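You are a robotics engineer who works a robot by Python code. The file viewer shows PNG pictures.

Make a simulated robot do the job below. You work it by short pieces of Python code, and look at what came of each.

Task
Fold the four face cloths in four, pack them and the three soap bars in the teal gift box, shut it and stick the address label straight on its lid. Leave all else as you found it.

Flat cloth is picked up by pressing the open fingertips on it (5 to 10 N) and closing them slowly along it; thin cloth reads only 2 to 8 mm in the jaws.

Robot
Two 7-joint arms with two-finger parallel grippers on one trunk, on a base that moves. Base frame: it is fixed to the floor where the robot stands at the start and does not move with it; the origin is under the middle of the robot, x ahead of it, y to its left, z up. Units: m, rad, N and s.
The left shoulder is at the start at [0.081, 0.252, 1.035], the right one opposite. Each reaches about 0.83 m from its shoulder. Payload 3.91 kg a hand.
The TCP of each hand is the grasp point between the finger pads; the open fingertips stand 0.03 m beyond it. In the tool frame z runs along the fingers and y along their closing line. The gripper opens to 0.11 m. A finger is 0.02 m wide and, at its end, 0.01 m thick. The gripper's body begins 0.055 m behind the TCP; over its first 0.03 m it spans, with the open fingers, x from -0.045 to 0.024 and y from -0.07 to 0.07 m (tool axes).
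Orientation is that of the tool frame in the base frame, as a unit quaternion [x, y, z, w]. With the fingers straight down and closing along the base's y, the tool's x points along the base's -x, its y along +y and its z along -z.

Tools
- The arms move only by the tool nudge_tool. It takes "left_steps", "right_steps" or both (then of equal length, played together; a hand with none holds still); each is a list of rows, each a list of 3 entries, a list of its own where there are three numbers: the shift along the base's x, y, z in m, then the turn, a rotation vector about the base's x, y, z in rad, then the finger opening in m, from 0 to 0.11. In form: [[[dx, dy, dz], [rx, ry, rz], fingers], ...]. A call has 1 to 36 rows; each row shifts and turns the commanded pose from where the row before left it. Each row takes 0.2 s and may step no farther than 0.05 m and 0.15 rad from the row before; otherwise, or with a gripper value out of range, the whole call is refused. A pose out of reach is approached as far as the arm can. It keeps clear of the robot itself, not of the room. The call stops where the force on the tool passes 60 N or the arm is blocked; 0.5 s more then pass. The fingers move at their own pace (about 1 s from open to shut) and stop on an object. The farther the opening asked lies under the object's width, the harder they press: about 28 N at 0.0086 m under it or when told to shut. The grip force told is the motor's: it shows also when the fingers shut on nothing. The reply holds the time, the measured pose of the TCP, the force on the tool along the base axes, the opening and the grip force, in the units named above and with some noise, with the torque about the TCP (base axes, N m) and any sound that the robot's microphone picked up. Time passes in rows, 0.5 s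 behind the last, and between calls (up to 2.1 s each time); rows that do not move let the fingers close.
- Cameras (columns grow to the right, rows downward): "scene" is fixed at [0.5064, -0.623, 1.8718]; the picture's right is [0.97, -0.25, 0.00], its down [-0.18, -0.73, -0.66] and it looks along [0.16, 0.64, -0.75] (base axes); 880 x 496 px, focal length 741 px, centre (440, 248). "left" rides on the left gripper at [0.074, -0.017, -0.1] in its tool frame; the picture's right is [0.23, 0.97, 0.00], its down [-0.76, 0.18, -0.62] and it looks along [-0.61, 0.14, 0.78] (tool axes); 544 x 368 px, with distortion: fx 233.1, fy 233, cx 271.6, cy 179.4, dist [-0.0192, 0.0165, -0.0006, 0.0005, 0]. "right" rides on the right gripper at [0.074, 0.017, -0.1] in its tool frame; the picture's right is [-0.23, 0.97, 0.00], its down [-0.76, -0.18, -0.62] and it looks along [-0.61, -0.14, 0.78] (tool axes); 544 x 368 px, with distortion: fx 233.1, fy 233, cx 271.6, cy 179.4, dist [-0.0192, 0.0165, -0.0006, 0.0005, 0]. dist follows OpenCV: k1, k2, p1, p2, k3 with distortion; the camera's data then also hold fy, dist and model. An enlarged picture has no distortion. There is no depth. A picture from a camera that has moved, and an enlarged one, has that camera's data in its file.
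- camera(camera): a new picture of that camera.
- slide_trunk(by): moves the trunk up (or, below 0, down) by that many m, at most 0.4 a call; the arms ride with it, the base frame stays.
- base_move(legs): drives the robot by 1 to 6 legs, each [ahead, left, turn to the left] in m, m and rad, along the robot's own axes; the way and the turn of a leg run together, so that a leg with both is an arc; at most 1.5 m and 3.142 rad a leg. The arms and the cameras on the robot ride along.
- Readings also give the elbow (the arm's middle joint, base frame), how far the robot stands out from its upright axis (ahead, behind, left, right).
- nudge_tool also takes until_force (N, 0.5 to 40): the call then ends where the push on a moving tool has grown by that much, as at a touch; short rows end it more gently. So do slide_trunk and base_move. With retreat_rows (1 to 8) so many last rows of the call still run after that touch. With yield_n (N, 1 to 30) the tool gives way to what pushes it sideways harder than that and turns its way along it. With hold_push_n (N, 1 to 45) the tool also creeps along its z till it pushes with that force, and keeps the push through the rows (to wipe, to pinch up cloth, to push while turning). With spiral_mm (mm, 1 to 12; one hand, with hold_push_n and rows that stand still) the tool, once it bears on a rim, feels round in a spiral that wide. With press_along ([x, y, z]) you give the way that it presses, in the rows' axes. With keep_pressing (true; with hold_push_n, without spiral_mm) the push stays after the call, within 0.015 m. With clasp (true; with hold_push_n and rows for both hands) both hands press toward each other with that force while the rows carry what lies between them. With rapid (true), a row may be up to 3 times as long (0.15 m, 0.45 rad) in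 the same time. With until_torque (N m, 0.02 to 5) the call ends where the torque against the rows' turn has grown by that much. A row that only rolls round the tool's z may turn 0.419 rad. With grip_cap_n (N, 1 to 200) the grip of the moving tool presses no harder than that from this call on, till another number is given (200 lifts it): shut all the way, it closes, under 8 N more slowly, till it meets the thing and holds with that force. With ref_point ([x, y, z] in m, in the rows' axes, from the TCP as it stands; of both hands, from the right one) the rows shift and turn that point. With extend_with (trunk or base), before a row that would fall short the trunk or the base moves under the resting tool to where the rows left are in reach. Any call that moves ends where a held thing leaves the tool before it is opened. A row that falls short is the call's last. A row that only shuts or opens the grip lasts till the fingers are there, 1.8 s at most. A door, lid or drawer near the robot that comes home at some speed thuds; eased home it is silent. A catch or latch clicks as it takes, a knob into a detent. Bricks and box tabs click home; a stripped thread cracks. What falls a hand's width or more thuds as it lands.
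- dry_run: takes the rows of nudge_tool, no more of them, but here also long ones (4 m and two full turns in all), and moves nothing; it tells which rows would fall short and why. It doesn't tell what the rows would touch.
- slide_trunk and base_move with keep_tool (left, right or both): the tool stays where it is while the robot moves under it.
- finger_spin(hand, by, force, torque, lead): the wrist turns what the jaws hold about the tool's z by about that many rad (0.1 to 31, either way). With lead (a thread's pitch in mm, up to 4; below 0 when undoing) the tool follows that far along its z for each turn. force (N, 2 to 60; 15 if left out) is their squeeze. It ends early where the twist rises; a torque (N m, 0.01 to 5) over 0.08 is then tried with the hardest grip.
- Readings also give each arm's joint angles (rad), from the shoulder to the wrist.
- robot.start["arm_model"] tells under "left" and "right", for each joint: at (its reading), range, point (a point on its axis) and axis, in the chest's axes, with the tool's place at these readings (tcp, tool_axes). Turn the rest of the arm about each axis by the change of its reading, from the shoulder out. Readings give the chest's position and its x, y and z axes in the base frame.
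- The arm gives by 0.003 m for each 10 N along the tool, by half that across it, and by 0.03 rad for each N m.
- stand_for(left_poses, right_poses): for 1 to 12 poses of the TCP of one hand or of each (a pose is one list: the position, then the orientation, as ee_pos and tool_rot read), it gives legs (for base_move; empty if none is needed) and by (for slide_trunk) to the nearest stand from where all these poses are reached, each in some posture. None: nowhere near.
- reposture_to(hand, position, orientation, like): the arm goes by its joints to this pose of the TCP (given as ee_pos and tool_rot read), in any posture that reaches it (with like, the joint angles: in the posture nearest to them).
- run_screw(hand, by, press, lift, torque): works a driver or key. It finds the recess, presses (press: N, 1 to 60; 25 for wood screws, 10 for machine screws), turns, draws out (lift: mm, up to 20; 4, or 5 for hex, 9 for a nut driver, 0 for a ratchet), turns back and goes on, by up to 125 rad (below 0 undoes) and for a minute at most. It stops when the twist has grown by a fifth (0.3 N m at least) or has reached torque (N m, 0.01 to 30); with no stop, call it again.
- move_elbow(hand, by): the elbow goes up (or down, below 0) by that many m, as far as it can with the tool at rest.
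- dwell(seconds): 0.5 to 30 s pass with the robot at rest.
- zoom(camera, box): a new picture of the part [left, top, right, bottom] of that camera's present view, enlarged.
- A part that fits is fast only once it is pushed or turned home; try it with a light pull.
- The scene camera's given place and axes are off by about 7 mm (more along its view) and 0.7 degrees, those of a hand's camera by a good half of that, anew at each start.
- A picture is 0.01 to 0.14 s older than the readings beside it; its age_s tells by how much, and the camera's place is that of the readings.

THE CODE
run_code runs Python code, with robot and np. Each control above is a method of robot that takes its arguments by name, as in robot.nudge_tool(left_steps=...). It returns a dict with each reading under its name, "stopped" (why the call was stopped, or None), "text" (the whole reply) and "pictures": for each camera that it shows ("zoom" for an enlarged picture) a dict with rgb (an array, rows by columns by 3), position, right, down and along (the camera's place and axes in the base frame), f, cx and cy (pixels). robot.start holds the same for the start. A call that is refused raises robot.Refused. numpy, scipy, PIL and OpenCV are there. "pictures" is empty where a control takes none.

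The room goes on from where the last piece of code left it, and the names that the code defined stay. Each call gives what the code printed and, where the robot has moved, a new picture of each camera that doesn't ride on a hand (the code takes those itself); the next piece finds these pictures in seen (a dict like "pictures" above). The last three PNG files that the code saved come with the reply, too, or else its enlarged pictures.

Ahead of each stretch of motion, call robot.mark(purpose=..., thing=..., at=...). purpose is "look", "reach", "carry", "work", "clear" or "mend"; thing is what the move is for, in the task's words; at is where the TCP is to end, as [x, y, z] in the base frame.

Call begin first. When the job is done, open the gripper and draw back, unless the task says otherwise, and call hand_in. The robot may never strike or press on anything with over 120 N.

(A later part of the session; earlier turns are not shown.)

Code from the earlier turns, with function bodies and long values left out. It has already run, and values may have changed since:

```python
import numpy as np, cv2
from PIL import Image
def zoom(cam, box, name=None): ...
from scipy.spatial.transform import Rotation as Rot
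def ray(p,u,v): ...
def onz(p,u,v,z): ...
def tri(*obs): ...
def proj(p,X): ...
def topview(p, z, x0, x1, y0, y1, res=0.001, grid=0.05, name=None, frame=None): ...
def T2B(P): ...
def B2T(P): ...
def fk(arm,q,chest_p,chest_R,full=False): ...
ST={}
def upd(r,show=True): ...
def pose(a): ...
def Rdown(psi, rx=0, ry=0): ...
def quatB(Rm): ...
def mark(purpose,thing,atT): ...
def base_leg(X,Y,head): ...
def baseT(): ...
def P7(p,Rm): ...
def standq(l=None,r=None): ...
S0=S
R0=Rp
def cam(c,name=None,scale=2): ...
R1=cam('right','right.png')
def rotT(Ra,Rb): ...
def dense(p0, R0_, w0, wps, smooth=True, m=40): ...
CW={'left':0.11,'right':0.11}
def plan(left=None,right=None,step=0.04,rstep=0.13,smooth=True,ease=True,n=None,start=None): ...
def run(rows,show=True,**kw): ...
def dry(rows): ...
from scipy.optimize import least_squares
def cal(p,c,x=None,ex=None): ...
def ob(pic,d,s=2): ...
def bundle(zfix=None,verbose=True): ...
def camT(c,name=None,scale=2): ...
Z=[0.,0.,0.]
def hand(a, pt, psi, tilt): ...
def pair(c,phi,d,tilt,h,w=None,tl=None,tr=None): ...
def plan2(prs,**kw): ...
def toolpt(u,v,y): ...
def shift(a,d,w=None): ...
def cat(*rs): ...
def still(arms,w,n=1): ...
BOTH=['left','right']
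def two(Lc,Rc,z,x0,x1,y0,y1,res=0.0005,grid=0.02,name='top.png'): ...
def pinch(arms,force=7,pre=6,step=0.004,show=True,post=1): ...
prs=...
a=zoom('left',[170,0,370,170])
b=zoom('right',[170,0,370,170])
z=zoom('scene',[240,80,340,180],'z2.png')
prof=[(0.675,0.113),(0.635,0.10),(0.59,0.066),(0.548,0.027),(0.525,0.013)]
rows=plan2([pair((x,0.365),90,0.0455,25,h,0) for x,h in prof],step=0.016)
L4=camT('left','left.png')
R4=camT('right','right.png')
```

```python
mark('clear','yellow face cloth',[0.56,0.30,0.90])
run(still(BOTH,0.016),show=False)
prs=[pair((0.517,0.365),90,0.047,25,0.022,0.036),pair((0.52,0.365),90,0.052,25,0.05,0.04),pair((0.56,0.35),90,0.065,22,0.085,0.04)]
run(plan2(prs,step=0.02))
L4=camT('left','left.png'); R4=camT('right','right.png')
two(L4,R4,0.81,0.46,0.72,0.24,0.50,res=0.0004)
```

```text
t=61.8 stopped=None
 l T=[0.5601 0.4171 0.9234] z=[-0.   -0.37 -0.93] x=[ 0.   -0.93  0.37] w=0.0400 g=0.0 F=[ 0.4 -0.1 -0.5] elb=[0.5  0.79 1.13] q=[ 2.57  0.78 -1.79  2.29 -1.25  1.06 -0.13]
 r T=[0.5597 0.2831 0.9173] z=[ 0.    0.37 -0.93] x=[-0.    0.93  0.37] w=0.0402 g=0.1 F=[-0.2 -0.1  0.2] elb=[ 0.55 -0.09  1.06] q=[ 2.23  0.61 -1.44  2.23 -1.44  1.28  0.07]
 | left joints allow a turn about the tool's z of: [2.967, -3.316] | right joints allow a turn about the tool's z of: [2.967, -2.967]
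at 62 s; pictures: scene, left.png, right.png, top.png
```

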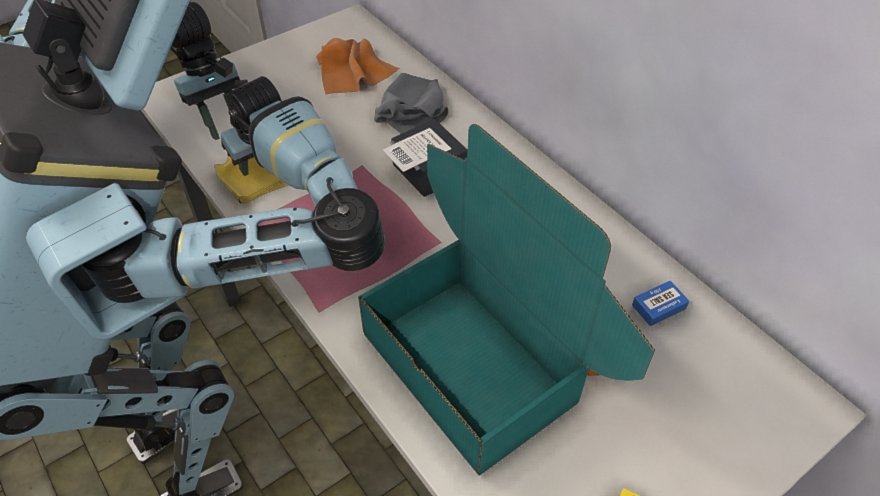

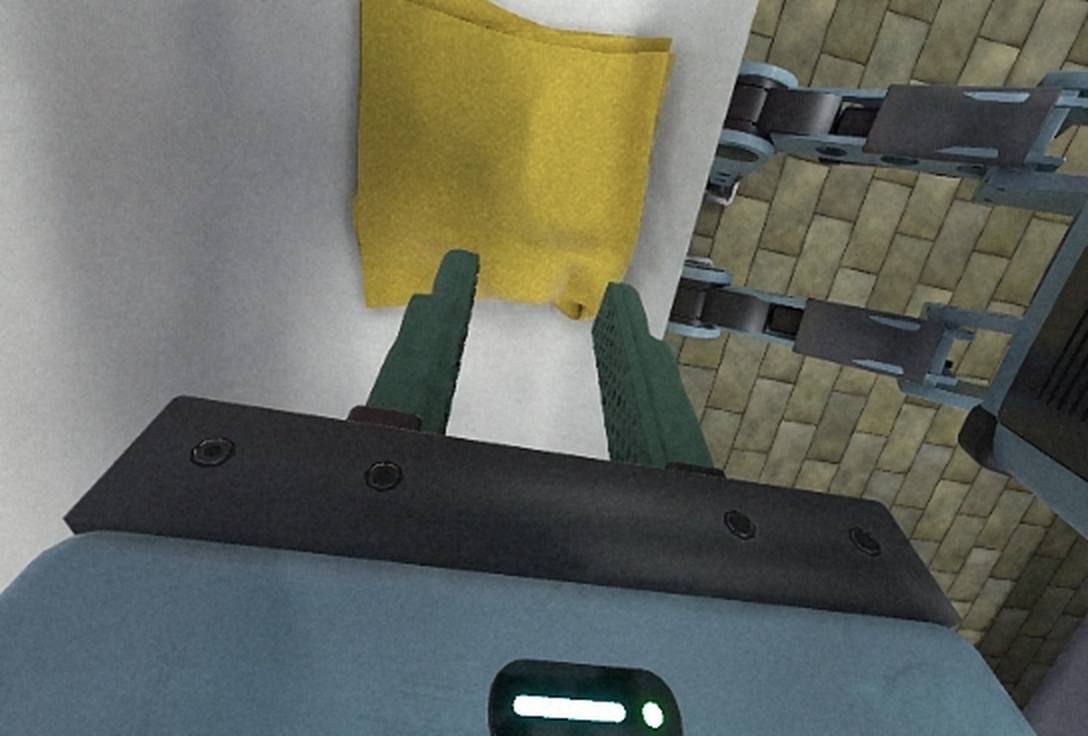

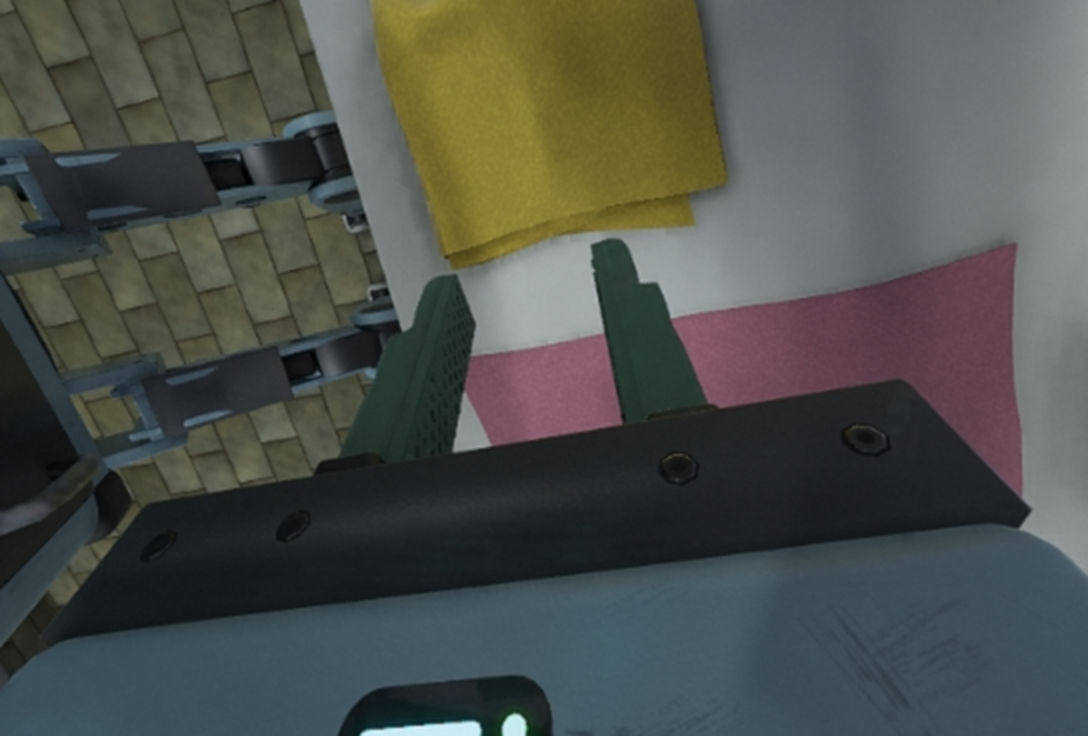

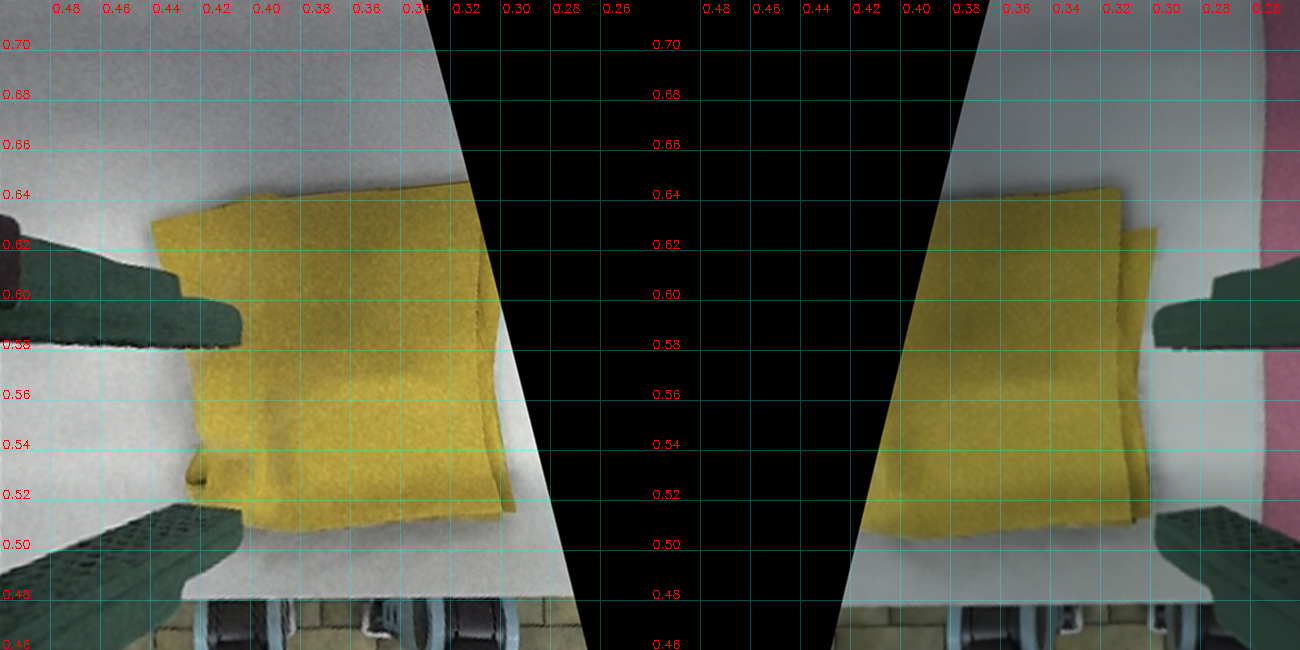

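```python
zb1=cal(zoom('scene',[400,110,560,260],'z1.png'),'scene')
zb2=cal(zoom('scene',[540,220,680,400],'z2.png'),'scene')
zb3=cal(zoom('scene',[430,350,610,485],'z3.png'),'scene')
```

```text
at 62 s; pictures: z1.png, z2.png, z3.png
```

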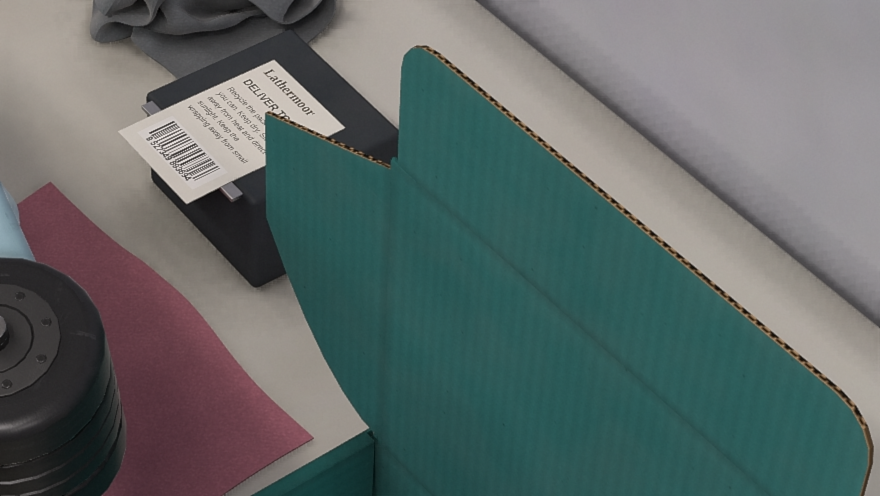

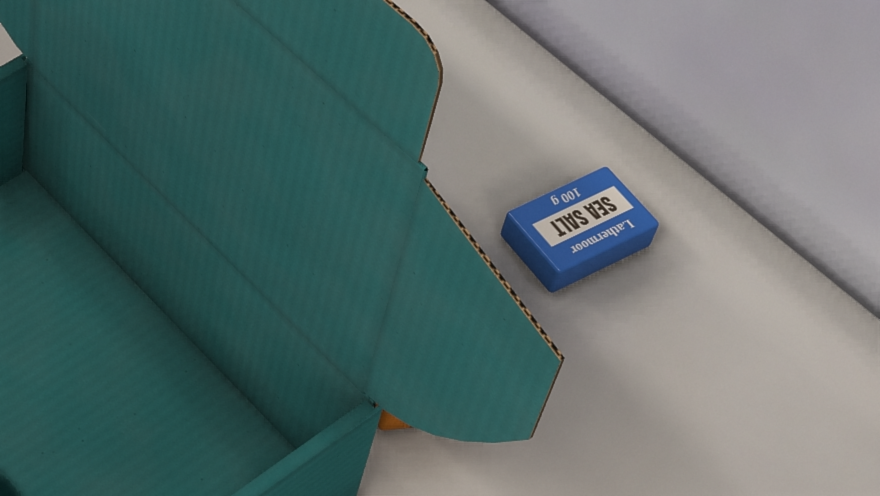

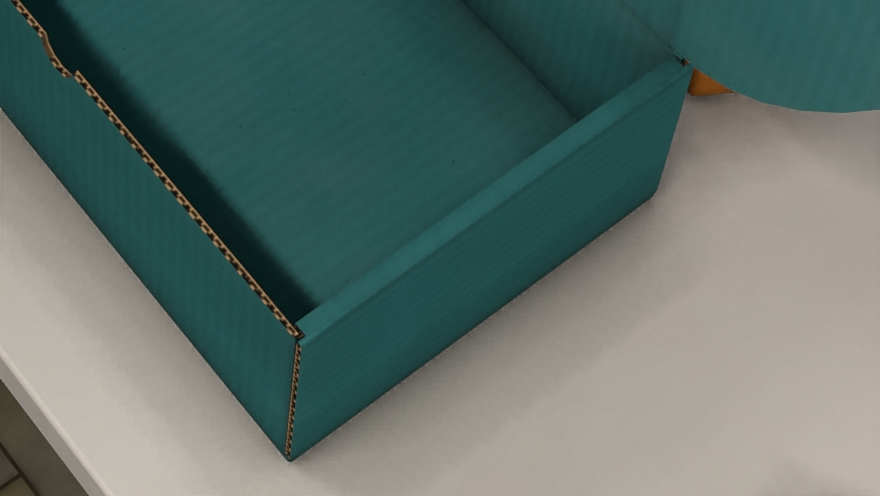

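```python
def onplane(p,u,v,P0,n):
    o,d=ray(p,u,v); n=np.array(n,float); return o+d*((np.array(P0)-o)@n)/(d@n)
def Ry(a): return Rot.from_euler('y',a).as_matrix()
def boxmodel(x):
    X0,Y0,yaw,D,Wd,H,ins,Ll,al,wl,wr,wd,wa,wb,Lf,fa=x
    B=Rot.from_euler('z',yaw).as_matrix(); O=np.array([X0,Y0,0.80])
    f=lambda p:O+B@np.array(p,float)
    e=np.array([-np.cos(al),0,np.sin(al)]); n=np.array([-np.sin(al),0,-np.cos(al)])  # along lid, inner normal
    hz=np.array([D-0.0015,0,H]); yv=np.array([0,1.,0])
    P=dict(frb=f([0,0,0]),brb=f([D,0,0]),frt=f([0,0,H]),brt=f([D,0,H]),flb=f([0,Wd,0]),flt=f([0,Wd,H]),
      hr=f(hz+yv*ins),hl=f(hz+yv*(Wd-ins)),tr=f(hz+yv*ins+e*Ll),tl=f(hz+yv*(Wd-ins)+e*Ll))
    for s,w,y,k in((1,wl,Wd-ins,'l'),(-1,wr,ins,'r')):
        dv=s*yv*np.cos(w)+n*np.sin(w)
        P['w1'+k]=f(hz+yv*y+e*(Ll-wa)+dv*wd); P['w2'+k]=f(hz+yv*y+e*(Ll-wb)+dv*wd)
    fv=e*np.cos(fa)+n*np.sin(fa)
    P['fl']=f(hz+yv*(Wd-ins-0.004)+e*Ll+fv*Lf*0.6); P['fr']=f(hz+yv*(ins+0.004)+e*Ll+fv*Lf*0.6)
    P['ftl']=f(hz+yv*(Wd-ins)+e*Ll+fv*Lf); P['ftr']=f(hz+yv*ins+e*Ll+fv*Lf)
    return P
Sc=cal(S0,'scene'); R0c=cal(R0,'right'); R1c=cal(R1,'right')
bo=[(zb3,'frb',290,462),(zb3,'brb',657,193),(zb3,'frt',302,343),(zb3,'brt',693,68),(zb3,'hr',680,60),(zb1,'hl',373,434),(zb1,'tl',394,159),(zb2,'tr',426,170),
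 (zb1,'w1l',266,114),(zb1,'w2l',266,213),(zb2,'w1r',562,357),(zb2,'w2r',532,438),(Sc,'flb',363.5,333.5),(Sc,'flt',359.5,297.5),(R0c,'flt',501.5,158),(R0c,'flb',445.5,120),(R0c,'frb',277.5,205.5),(R1c,'flb',58.5,84.5)]
def dl(p,a,b,u,v):
    A,Bq=proj(p,[a,b]); t=(Bq-A)/np.linalg.norm(Bq-A); return t[0]*(v-A[1])-t[1]*(u-A[0])
def fb(x):
    P=boxmodel(x); r=[]
    for p,k,u,v in bo: r+=list((proj(p,P[k])[0]-[u,v])/max(1,p['f']/1200))
    r+=[dl(zb1,P['ftl'],P['ftr'],440,56)/2,dl(zb1,P['ftl'],P['ftr'],800,359)/2,dl(zb1,P['tl'],P['fl'],401,90)/3,dl(zb2,P['tr'],P['fr'],440,85)/3]
    r.append((x[7]-(x[3]-0.006))/0.002)
    return np.array(r)
s=least_squares(fb,[0.552,-0.42,0,0.208,0.317,0.103,0.011,0.2,1.8,0.2,0.2,0.09,0.03,0.09,0.09,0.1],loss='soft_l1')
BX=s.x; print(dict(zip('X0,Y0,yaw,D,Wd,H,ins,Ll,al,wl,wr,wd,wa,wb,Lf,fa'.split(','),np.round(s.x,4)))); print(np.round(fb(s.x),1))
for k,v in boxmodel(BX).items(): print(k,v)
print('wall inner',onz(zb3,296,323,0.80+BX[5]),onz(zb3,674,57,0.80+BX[5]),onz(zb3,302,343,0.80+BX[5]))
```

```text
{'X0': np.float64(0.5512), 'Y0': np.float64(-0.4214), 'yaw': np.float64(0.0067), 'D': np.float64(0.2054), 'Wd': np.float64(0.3193), 'H': np.float64(0.1084), 'ins': np.float64(0.0106), 'Ll': np.float64(0.1993), 'al': np.float64(1.5714), 'wl': np.float64(0.0252), 'wr': np.float64(0.0022), 'wd': np.float64(0.0974), 'wa': np.float64(0.0406), 'wb': np.float64(0.1098), 'Lf': np.float64(0.0819), 'fa': np.float64(0.0169)}
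[ 0.1 -0.2 -0.7  0.7 -0.   0.1  0.1 -1.3 -3.3 -4.8  4.6  3.7 -0.5 -0.7
  1.5  1.3 -0.4 -0.7  0.4  0.7  0.3  1.2 -0.4 -1.3  0.9  0.2 -0.3 -1.3
 -1.1 -0.1  0.1 -0.4 -0.8  0.1  1.5 -0.7  0.  -0.1  0.6 -0.7 -0.1]
frb [ 0.5512 -0.4214  0.8   ]
brb [ 0.7566 -0.42    0.8   ]
frt [ 0.5512 -0.4214  0.9084]
brt [ 0.7566 -0.42    0.9084]
flb [ 0.5491 -0.1021  0.8   ]
flt [ 0.5491 -0.1021  0.9084]
hr [ 0.7551 -0.4095  0.9084]
hl [ 0.7531 -0.1113  0.9084]
tr [ 0.7552 -0.4095  1.1077]
tl [ 0.7532 -0.1113  1.1077]
w1l [ 0.7501 -0.014   1.0671]
w2l [ 0.75   -0.014   0.9979]
w1r [ 0.7556 -0.5069  1.0671]
w2r [ 0.7556 -0.5069  0.9979]
fl [ 0.7524 -0.1153  1.1568]
fr [ 0.7544 -0.4055  1.1568]
ftl [ 0.7519 -0.1113  1.1896]
ftr [ 0.7539 -0.4095  1.1896]
wall inner [ 0.5546 -0.4135  0.9084] [ 0.7529 -0.4126  0.9084] [ 0.5513 -0.4213  0.9084]
at 62 s; pictures: none, as the robot has not moved
```

```python
mark('reach','pink face cloth',[0.52,0.113,0.917])
upd(robot.base_move(legs=[base_leg(0.14,0.15,0)]),False); print(baseT())
mark('reach','pink face cloth',[0.644,0.0,0.866])
rows=plan(left=[(*hand('left',[0.637,0.232,0.035],271.7,0),0.04)],right=[(*hand('right',[0.644,0.0,0.035],91.7,0),0.04)],step=0.03); dry(rows)
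run(rows)
L4=camT('left','left.png'); R4=camT('right','right.png')
two(L4,R4,0.804,0.46,0.82,-0.06,0.30)
```

```text
(array([0.1447, 0.145 ]), np.float64(0.31213672849252727))
DRY 7 rows: every row is in reach
t=66.1 stopped=None
 l T=[0.6366 0.2307 0.8721] z=[ 0. -0. -1.] x=[ 0.03 -1.    0.  ] w=0.0400 g=0.0 F=[ 0.5 -0.   0.1] elb=[0.52 0.51 1.13] q=[ 2.52  0.41 -1.92  1.78 -1.29  1.31 -0.26]
 r T=[ 0.6439 -0.0004  0.8658] z=[-0. -0. -1.] x=[-0.03  1.   -0.  ] w=0.0402 g=0.0 F=[0.6 0.3 0.2] elb=[ 0.51 -0.28  1.06] q=[ 2.26  0.64 -1.62  1.85 -1.49  1.56 -0.39]
 | left joints allow a turn about the tool's z of: [2.793, -3.665] | right joints allow a turn about the tool's z of: [3.316, -2.618]
at 66 s; pictures: scene, left.png, right.png, top.png
```

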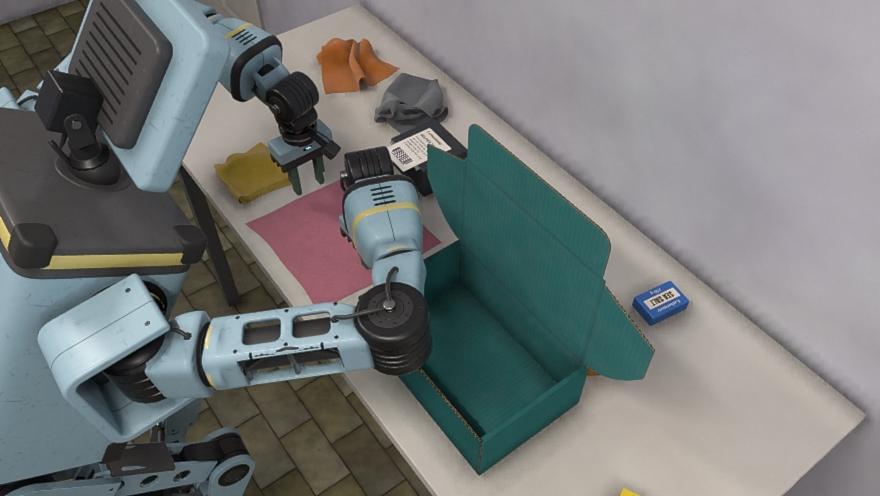

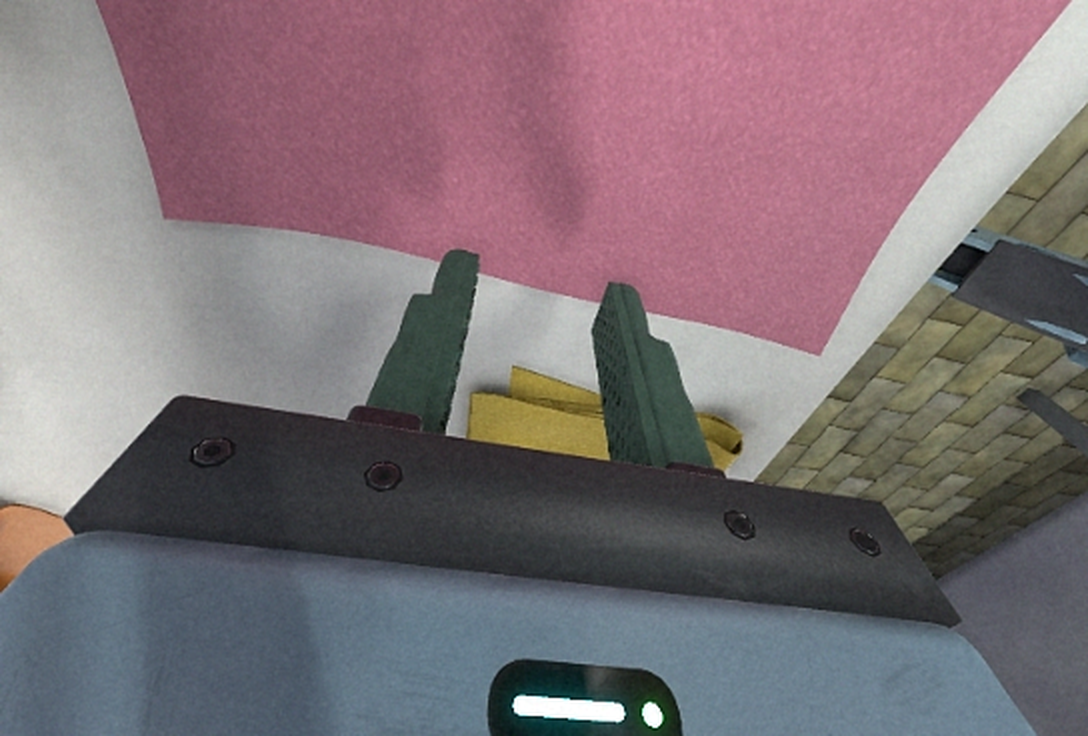

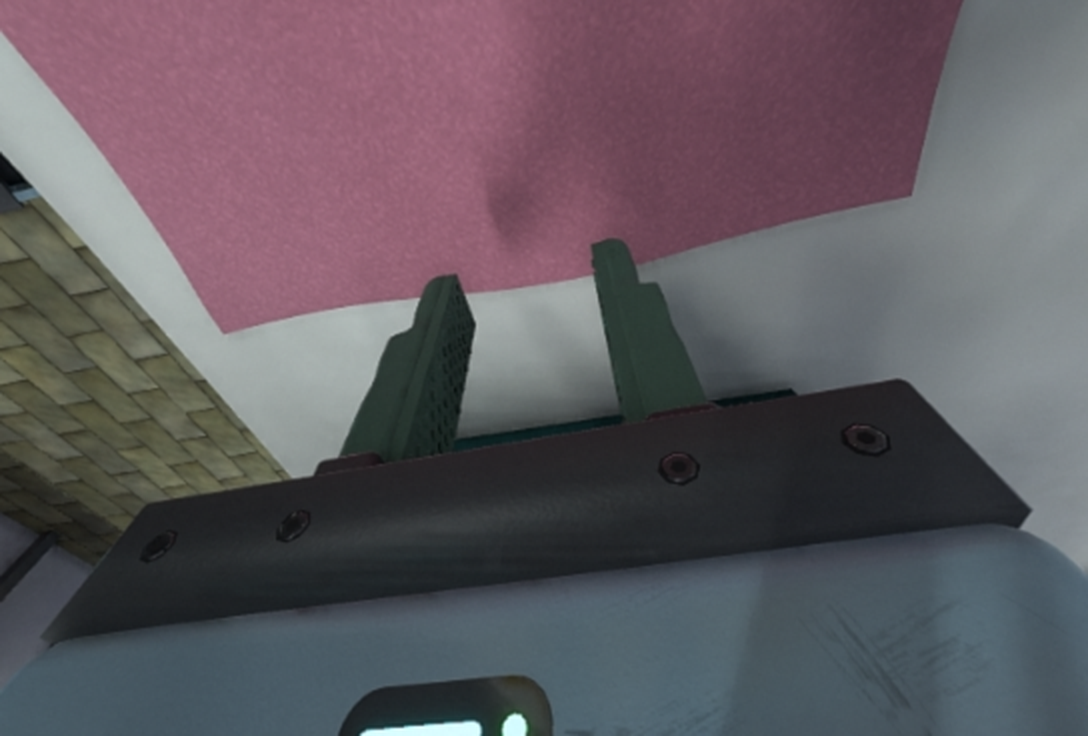

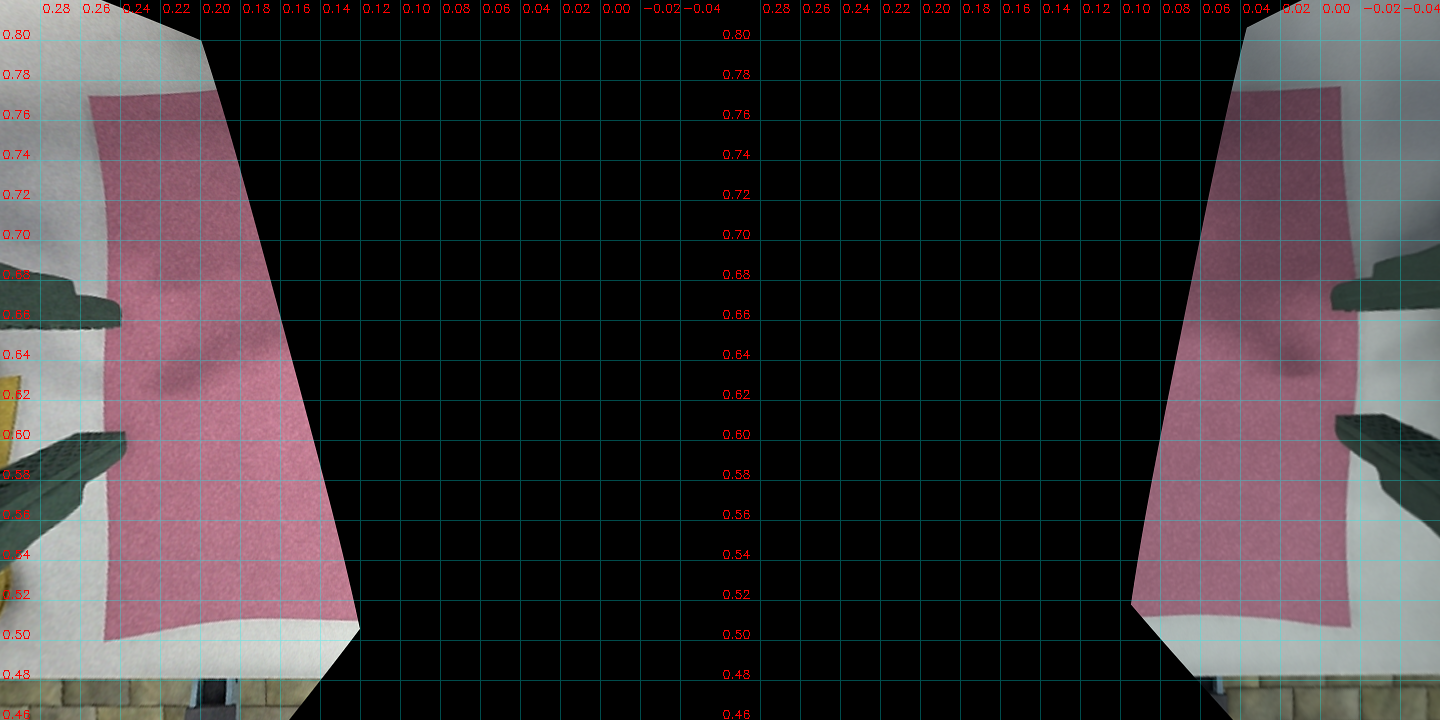

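```python
def cmdpose(a):
    p,Rm=pose(a); F=B2T(ST[a+'_contact_force'])
    if np.linalg.norm(F)>2.5:
        Ft=Rm.T@F; p=p-Rm@(Ft*np.array([0.00018,0.00018,0.0004]))
    return p,Rm
_plan=plan
def plan(left=None,right=None,**kw):
    kw.setdefault('start',{a:cmdpose(a) for a in BOTH}); return _plan(left,right,**kw)
mark('reach','pink face cloth',[0.641,0.001,0.831])
run(plan(left=[(*hand('left',[0.637,0.229,0.002],271,0),0.04)],right=[(*hand('right',[0.641,0.001,0.002],91,0),0.04)],step=0.018),show=False)
pinch(BOTH,force=7,pre=5,post=0)
L4=camT('left','left.png'); R4=camT('right','right.png')
```

```text
t=85.4 stopped=None
 l T=[0.6365 0.2287 0.8366] z=[ 0.01  0.   -1.  ] x=[ 0.01 -1.   -0.  ] w=0.0030 g=4.0 F=[0.4 1.7 8.6] elb=[0.53 0.5  1.11] q=[ 2.45  0.4  -1.95  1.78 -1.36  1.27 -0.26]
 r T=[0.6407 0.0006 0.8306] z=[ 0.  0. -1.] x=[-0.02  1.    0.  ] w=0.0024 g=27.6 F=[ 0.1 -1.   7. ] elb=[ 0.51 -0.28  1.04] q=[ 2.19  0.64 -1.64  1.86 -1.57  1.51 -0.37]
 | left joints allow a turn about the tool's z of: [2.618, -3.491] | right joints allow a turn about the tool's z of: [3.316, -2.618]
at 85 s; pictures: scene, left.png, right.png
```

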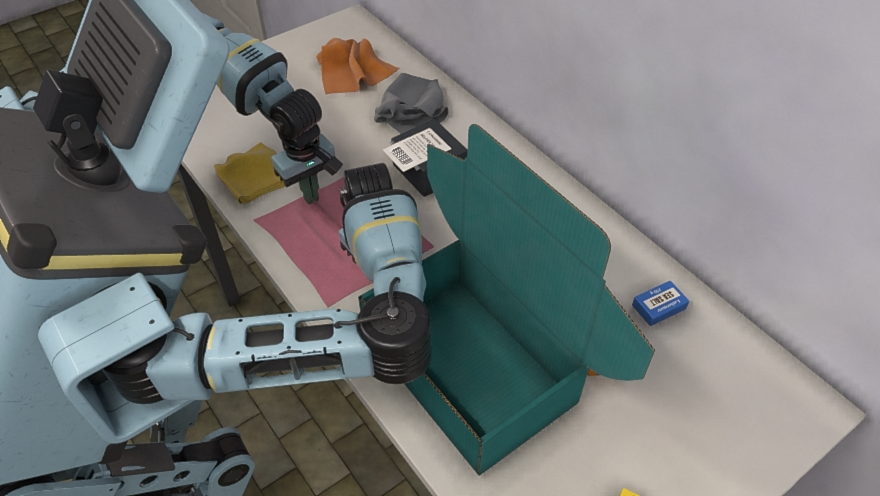

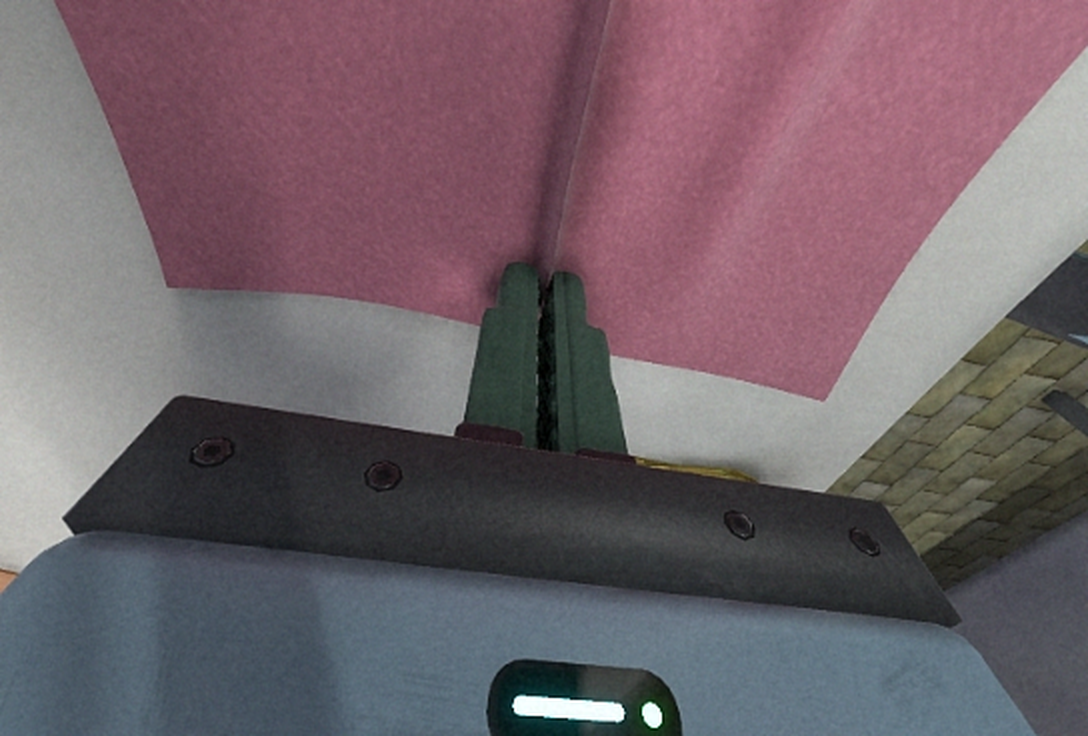

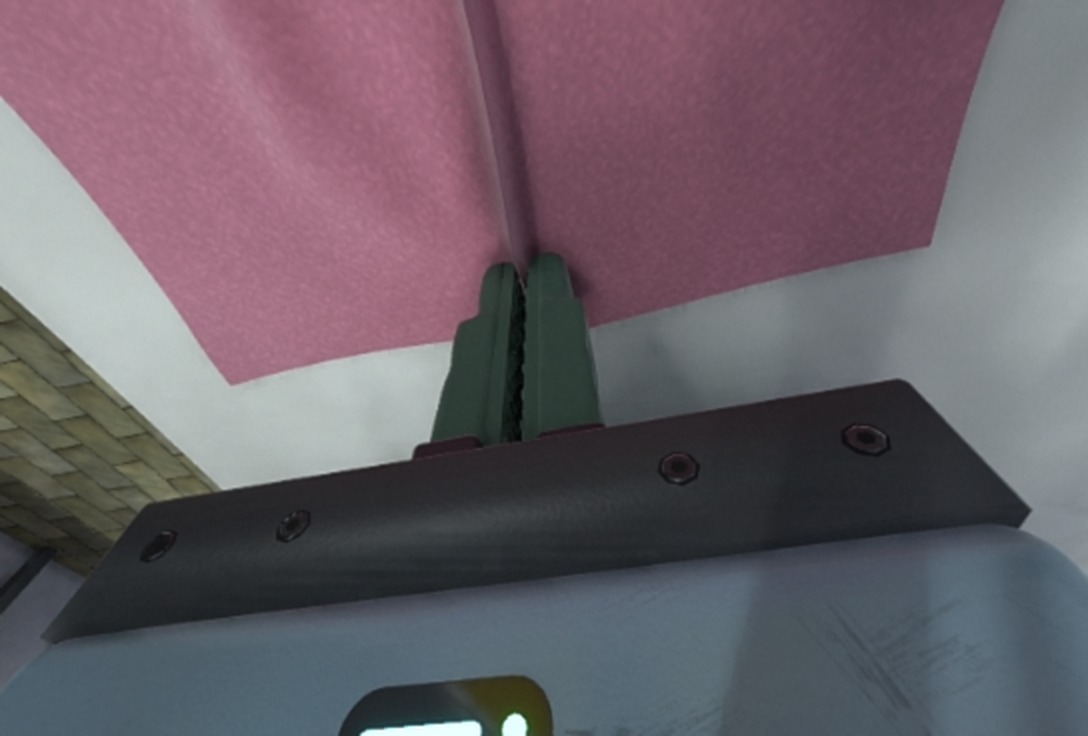

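```python
mark('work','pink face cloth',[0.672,0.036,0.839])
d=0.1135
prs=[pair((0.6385,0.115),91,d,0,0.012,0),pair((0.615,0.125),90.5,d,0,0.075,0),pair((0.565,0.145),90,d,0,0.13,0),pair((0.527,0.15),90,d,0,0.138,0)]
run(plan2(prs,step=0.022))
prof=[(0.545,0.118),(0.582,0.088),(0.627,0.045),(0.659,0.016),(0.672,0.008)]
rows=plan2([pair((x,0.15),90,d,0,h,0) for x,h in prof],step=0.016)
run(rows)
L4=camT('left','left.png'); R4=camT('right','right.png')
```

```text
t=88.1 stopped=None
 l T=[0.5273 0.2642 0.9742] z=[-0.01  0.   -1.  ] x=[ 0. -1. -0.] w=0.0027 g=3.5 F=[ 0.5  0.2 -0.2] elb=[0.48 0.57 1.17] q=[ 2.66  0.61 -1.68  2.14 -1.13  1.51 -0.08]
 r T=[0.5272 0.0355 0.9682] z=[-0. -0. -1.] x=[-0.  1. -0.] w=0.0024 g=27.6 F=[0.3 0.3 0.1] elb=[ 0.5  -0.27  1.12] q=[ 2.44  0.61 -1.46  2.15 -1.23  1.67  0.  ]
 | left joints allow a turn about the tool's z of: [2.967, -3.142] | right joints allow a turn about the tool's z of: [3.142, -2.967]
t=91.4 stopped=None
 l T=[0.6723 0.2639 0.8445] z=[-0. -0. -1.] x=[-0. -1.  0.] w=0.0027 g=3.4 F=[-0.  -0.1 -0.2] elb=[0.52 0.53 1.09] q=[ 2.36  0.48 -1.85  1.68 -1.4   1.37 -0.42]
 r T=[0.6712 0.0372 0.8396] z=[ 0.    0.01 -1.  ] x=[0.   1.   0.01] w=0.0024 g=28.1 F=[-0.1 -0.1  0.6] elb=[ 0.53 -0.24  1.04] q=[ 2.18  0.5  -1.63  1.69 -1.55  1.52 -0.38]
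 | left joints allow a turn about the tool's z of: [2.443, -3.491] | right joints allow a turn about the tool's z of: [3.316, -2.618]
at 91 s; pictures: scene, left.png, right.png
```

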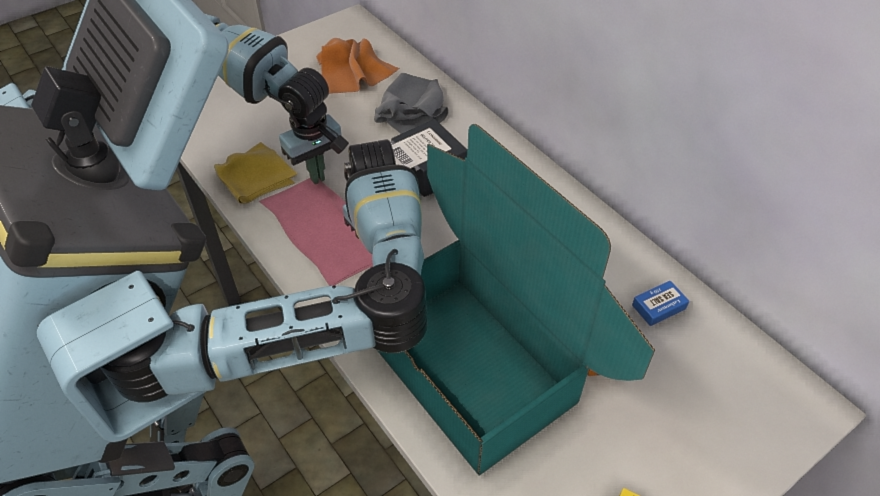

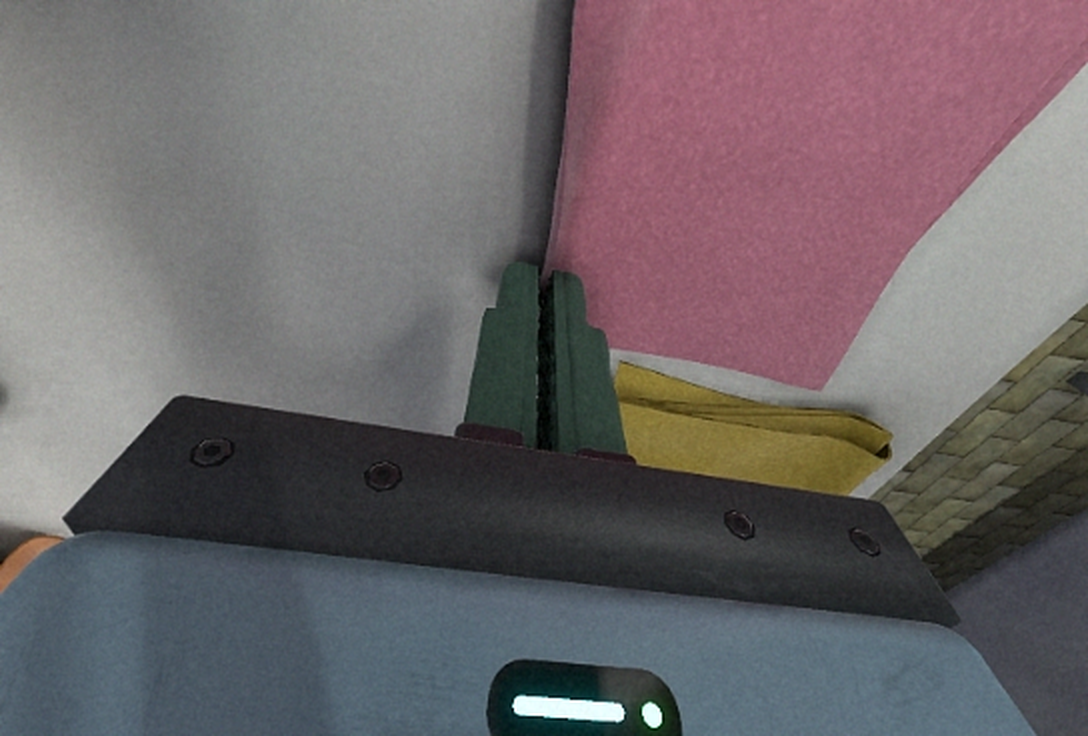

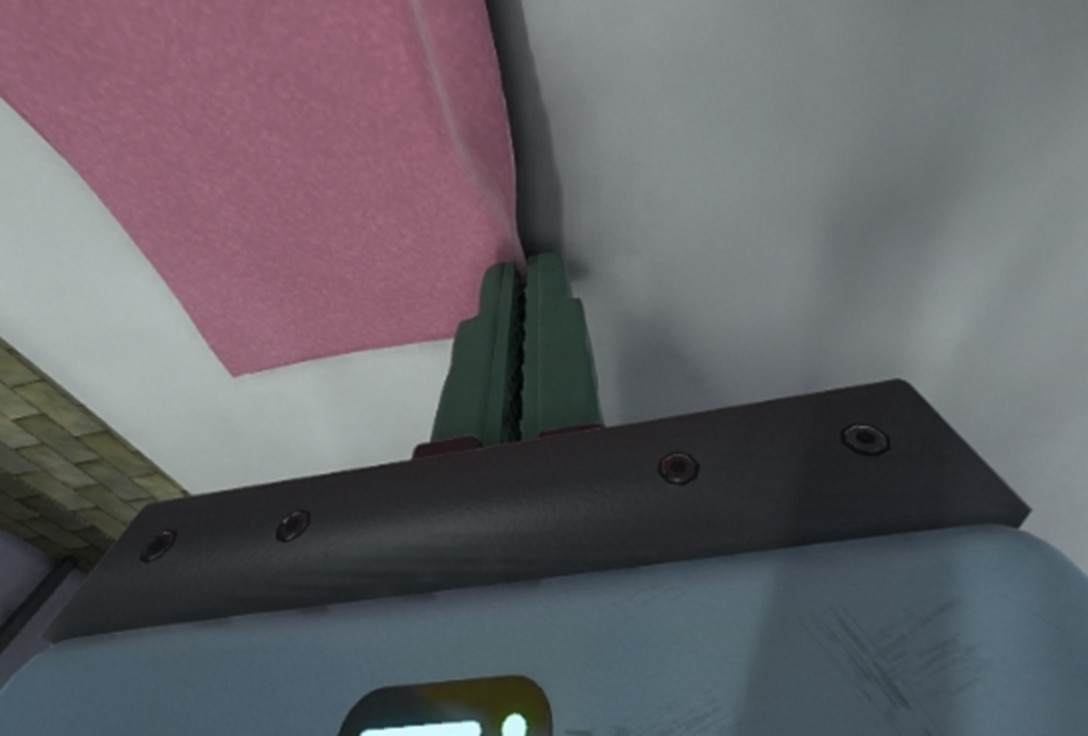

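```python
prs1=[pair((0.681,0.15),90,d,0,0.016,0.036),pair((0.678,0.15),90,d,0,0.045,0.04)]
prs2=[pair((0.64,0.15),50,0.10,14,0.06,0.04),pair((0.617,0.15),0,0.052,25,0.04,0.04)]
dry(plan2(prs1+prs2+[pair((0.617,0.15),0,0.052,25,0.0,0.04),pair((0.617,0.15),0,0.052,25,0.14,0.04),pair((0.65,0.15),45,0.052,25,0.14,0.04)]))
mark('clear','pink face cloth',[0.678,0.036,0.876])
run(still(BOTH,0.016),show=False)
run(plan2(prs1,step=0.015),show=False)
mark('reach','pink face cloth',[0.56,0.15,0.872])
run(plan2(prs2))
L4=camT('left','left.png'); R4=camT('right','right.png')
two(L4,R4,0.806,0.50,0.74,-0.03,0.33)
```

```text
DRY 30 rows: every row is in reach
t=96.4 stopped=None
 l T=[0.6726 0.149  0.8777] z=[-0.42 -0.   -0.91] x=[-0.91  0.    0.42] w=0.0394 g=0.0 F=[-0.2  0.9 -0.5] elb=[0.56 0.39 1.05] q=[ 2.2   0.04 -1.6   1.02 -1.15  1.81 -2.13]
 r T=[0.5611 0.1499 0.872 ] z=[ 0.42  0.   -0.91] x=[ 0.91 -0.    0.42] w=0.0392 g=0.1 F=[ 0.3 -0.6  0.1] elb=[ 0.55 -0.15  1.07] q=[ 2.28  0.23 -1.64  2.13 -1.91  1.62  1.92]
 | left joints allow a turn about the tool's z of: [0.873, -5.411] | right joints allow a turn about the tool's z of: [1.222, -5.061]
at 96 s; pictures: scene, left.png, right.png, top.png
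```

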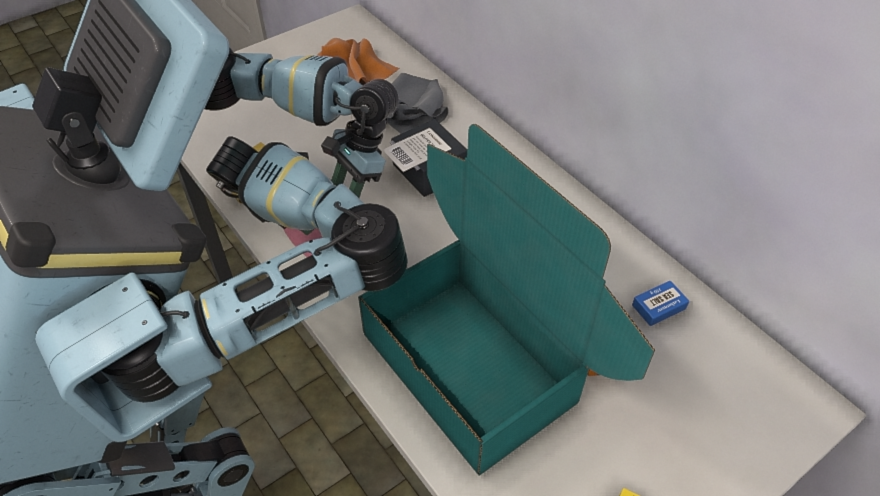

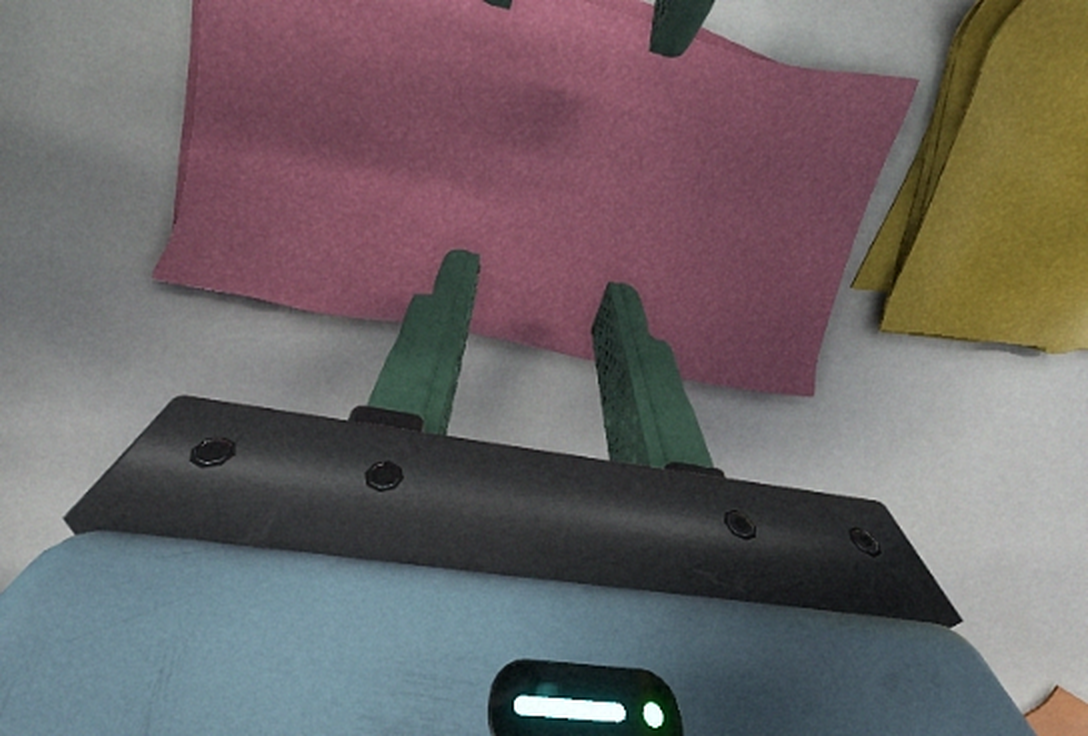

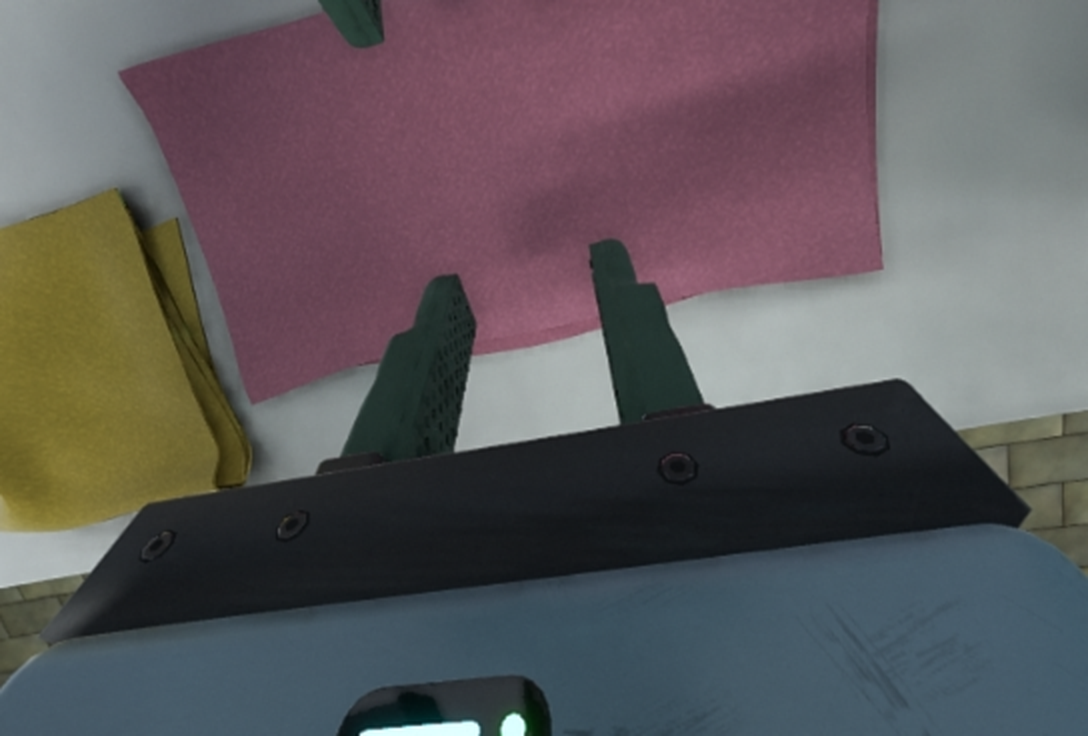

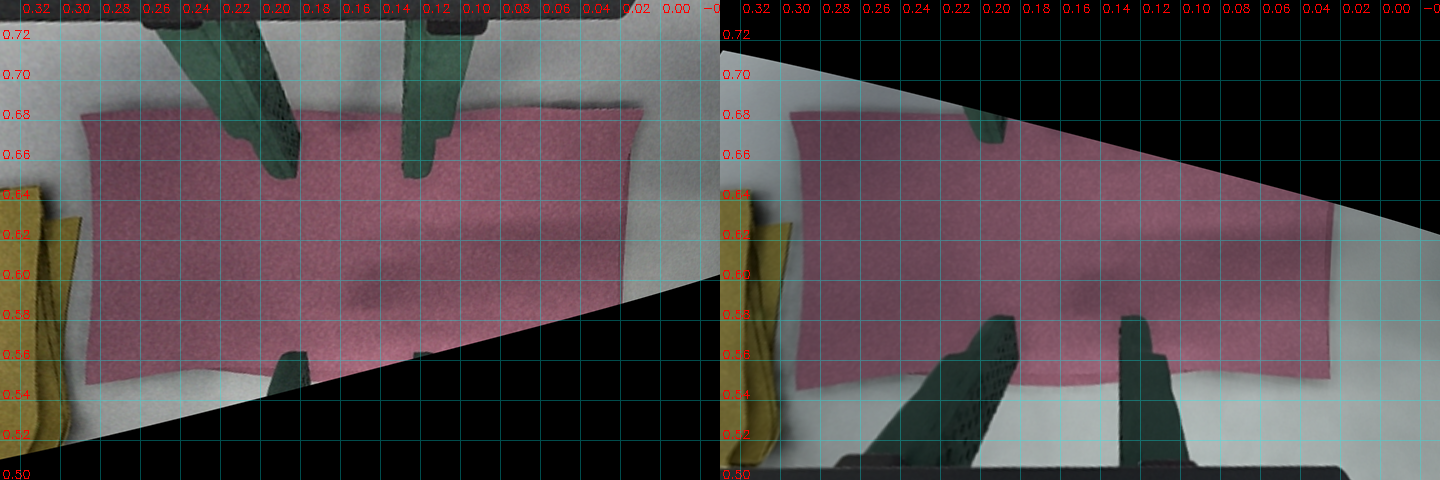

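```python
def pinch(arms,force=7,pre=5,step=0.014,show=True,post=1):
    rows={}
    n=max(int(np.ceil((CW[a]-0.012)/step-1e-6)) for a in arms)
    for a in arms:
        w0=CW[a]; rr=[[Z,Z,float(w0)]]*pre
        rr+=[[Z,Z,float(w)] for w in np.linspace(w0,0.012,n+1)[1:]]
        rr+=[[Z,Z,0.0]]*(1+post); rows[a+'_steps']=rr
    return run(rows,hold_push_n=force,press_along=[0,0,-1],show=show)
mark('reach','pink face cloth',[0.562,0.153,0.833])
run(plan(left=[(*hand('left',[0.673,0.147,0.004],180,25),0.04)],right=[(*hand('right',[0.566,0.153,0.003],0,25),0.04)],step=0.018),show=False)
pinch(BOTH,force=8,step=0.0095)
L4=camT('left','left.png'); R4=camT('right','right.png')
```

```text
t=105.4 stopped=None
 l T=[0.676  0.1473 0.8384] z=[-0.42 -0.   -0.91] x=[-0.91  0.    0.42] w=0.0032 g=7.1 F=[0.6 2.  8.2] elb=[0.55 0.38 1.03] q=[ 2.14  0.03 -1.62  0.98 -1.2   1.76 -2.16]
 r T=[0.5623 0.1537 0.8329] z=[ 0.43 -0.   -0.9 ] x=[0.9  0.   0.43] w=0.0038 g=27.9 F=[ 0.3 -1.5  8.3] elb=[ 0.55 -0.14  1.05] q=[ 2.21  0.21 -1.71  2.12 -2.02  1.59  1.93]
 | left joints allow a turn about the tool's z of: [0.873, -5.411] | right joints allow a turn about the tool's z of: [1.396, -5.061]
at 105 s; pictures: scene, left.png, right.png
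```

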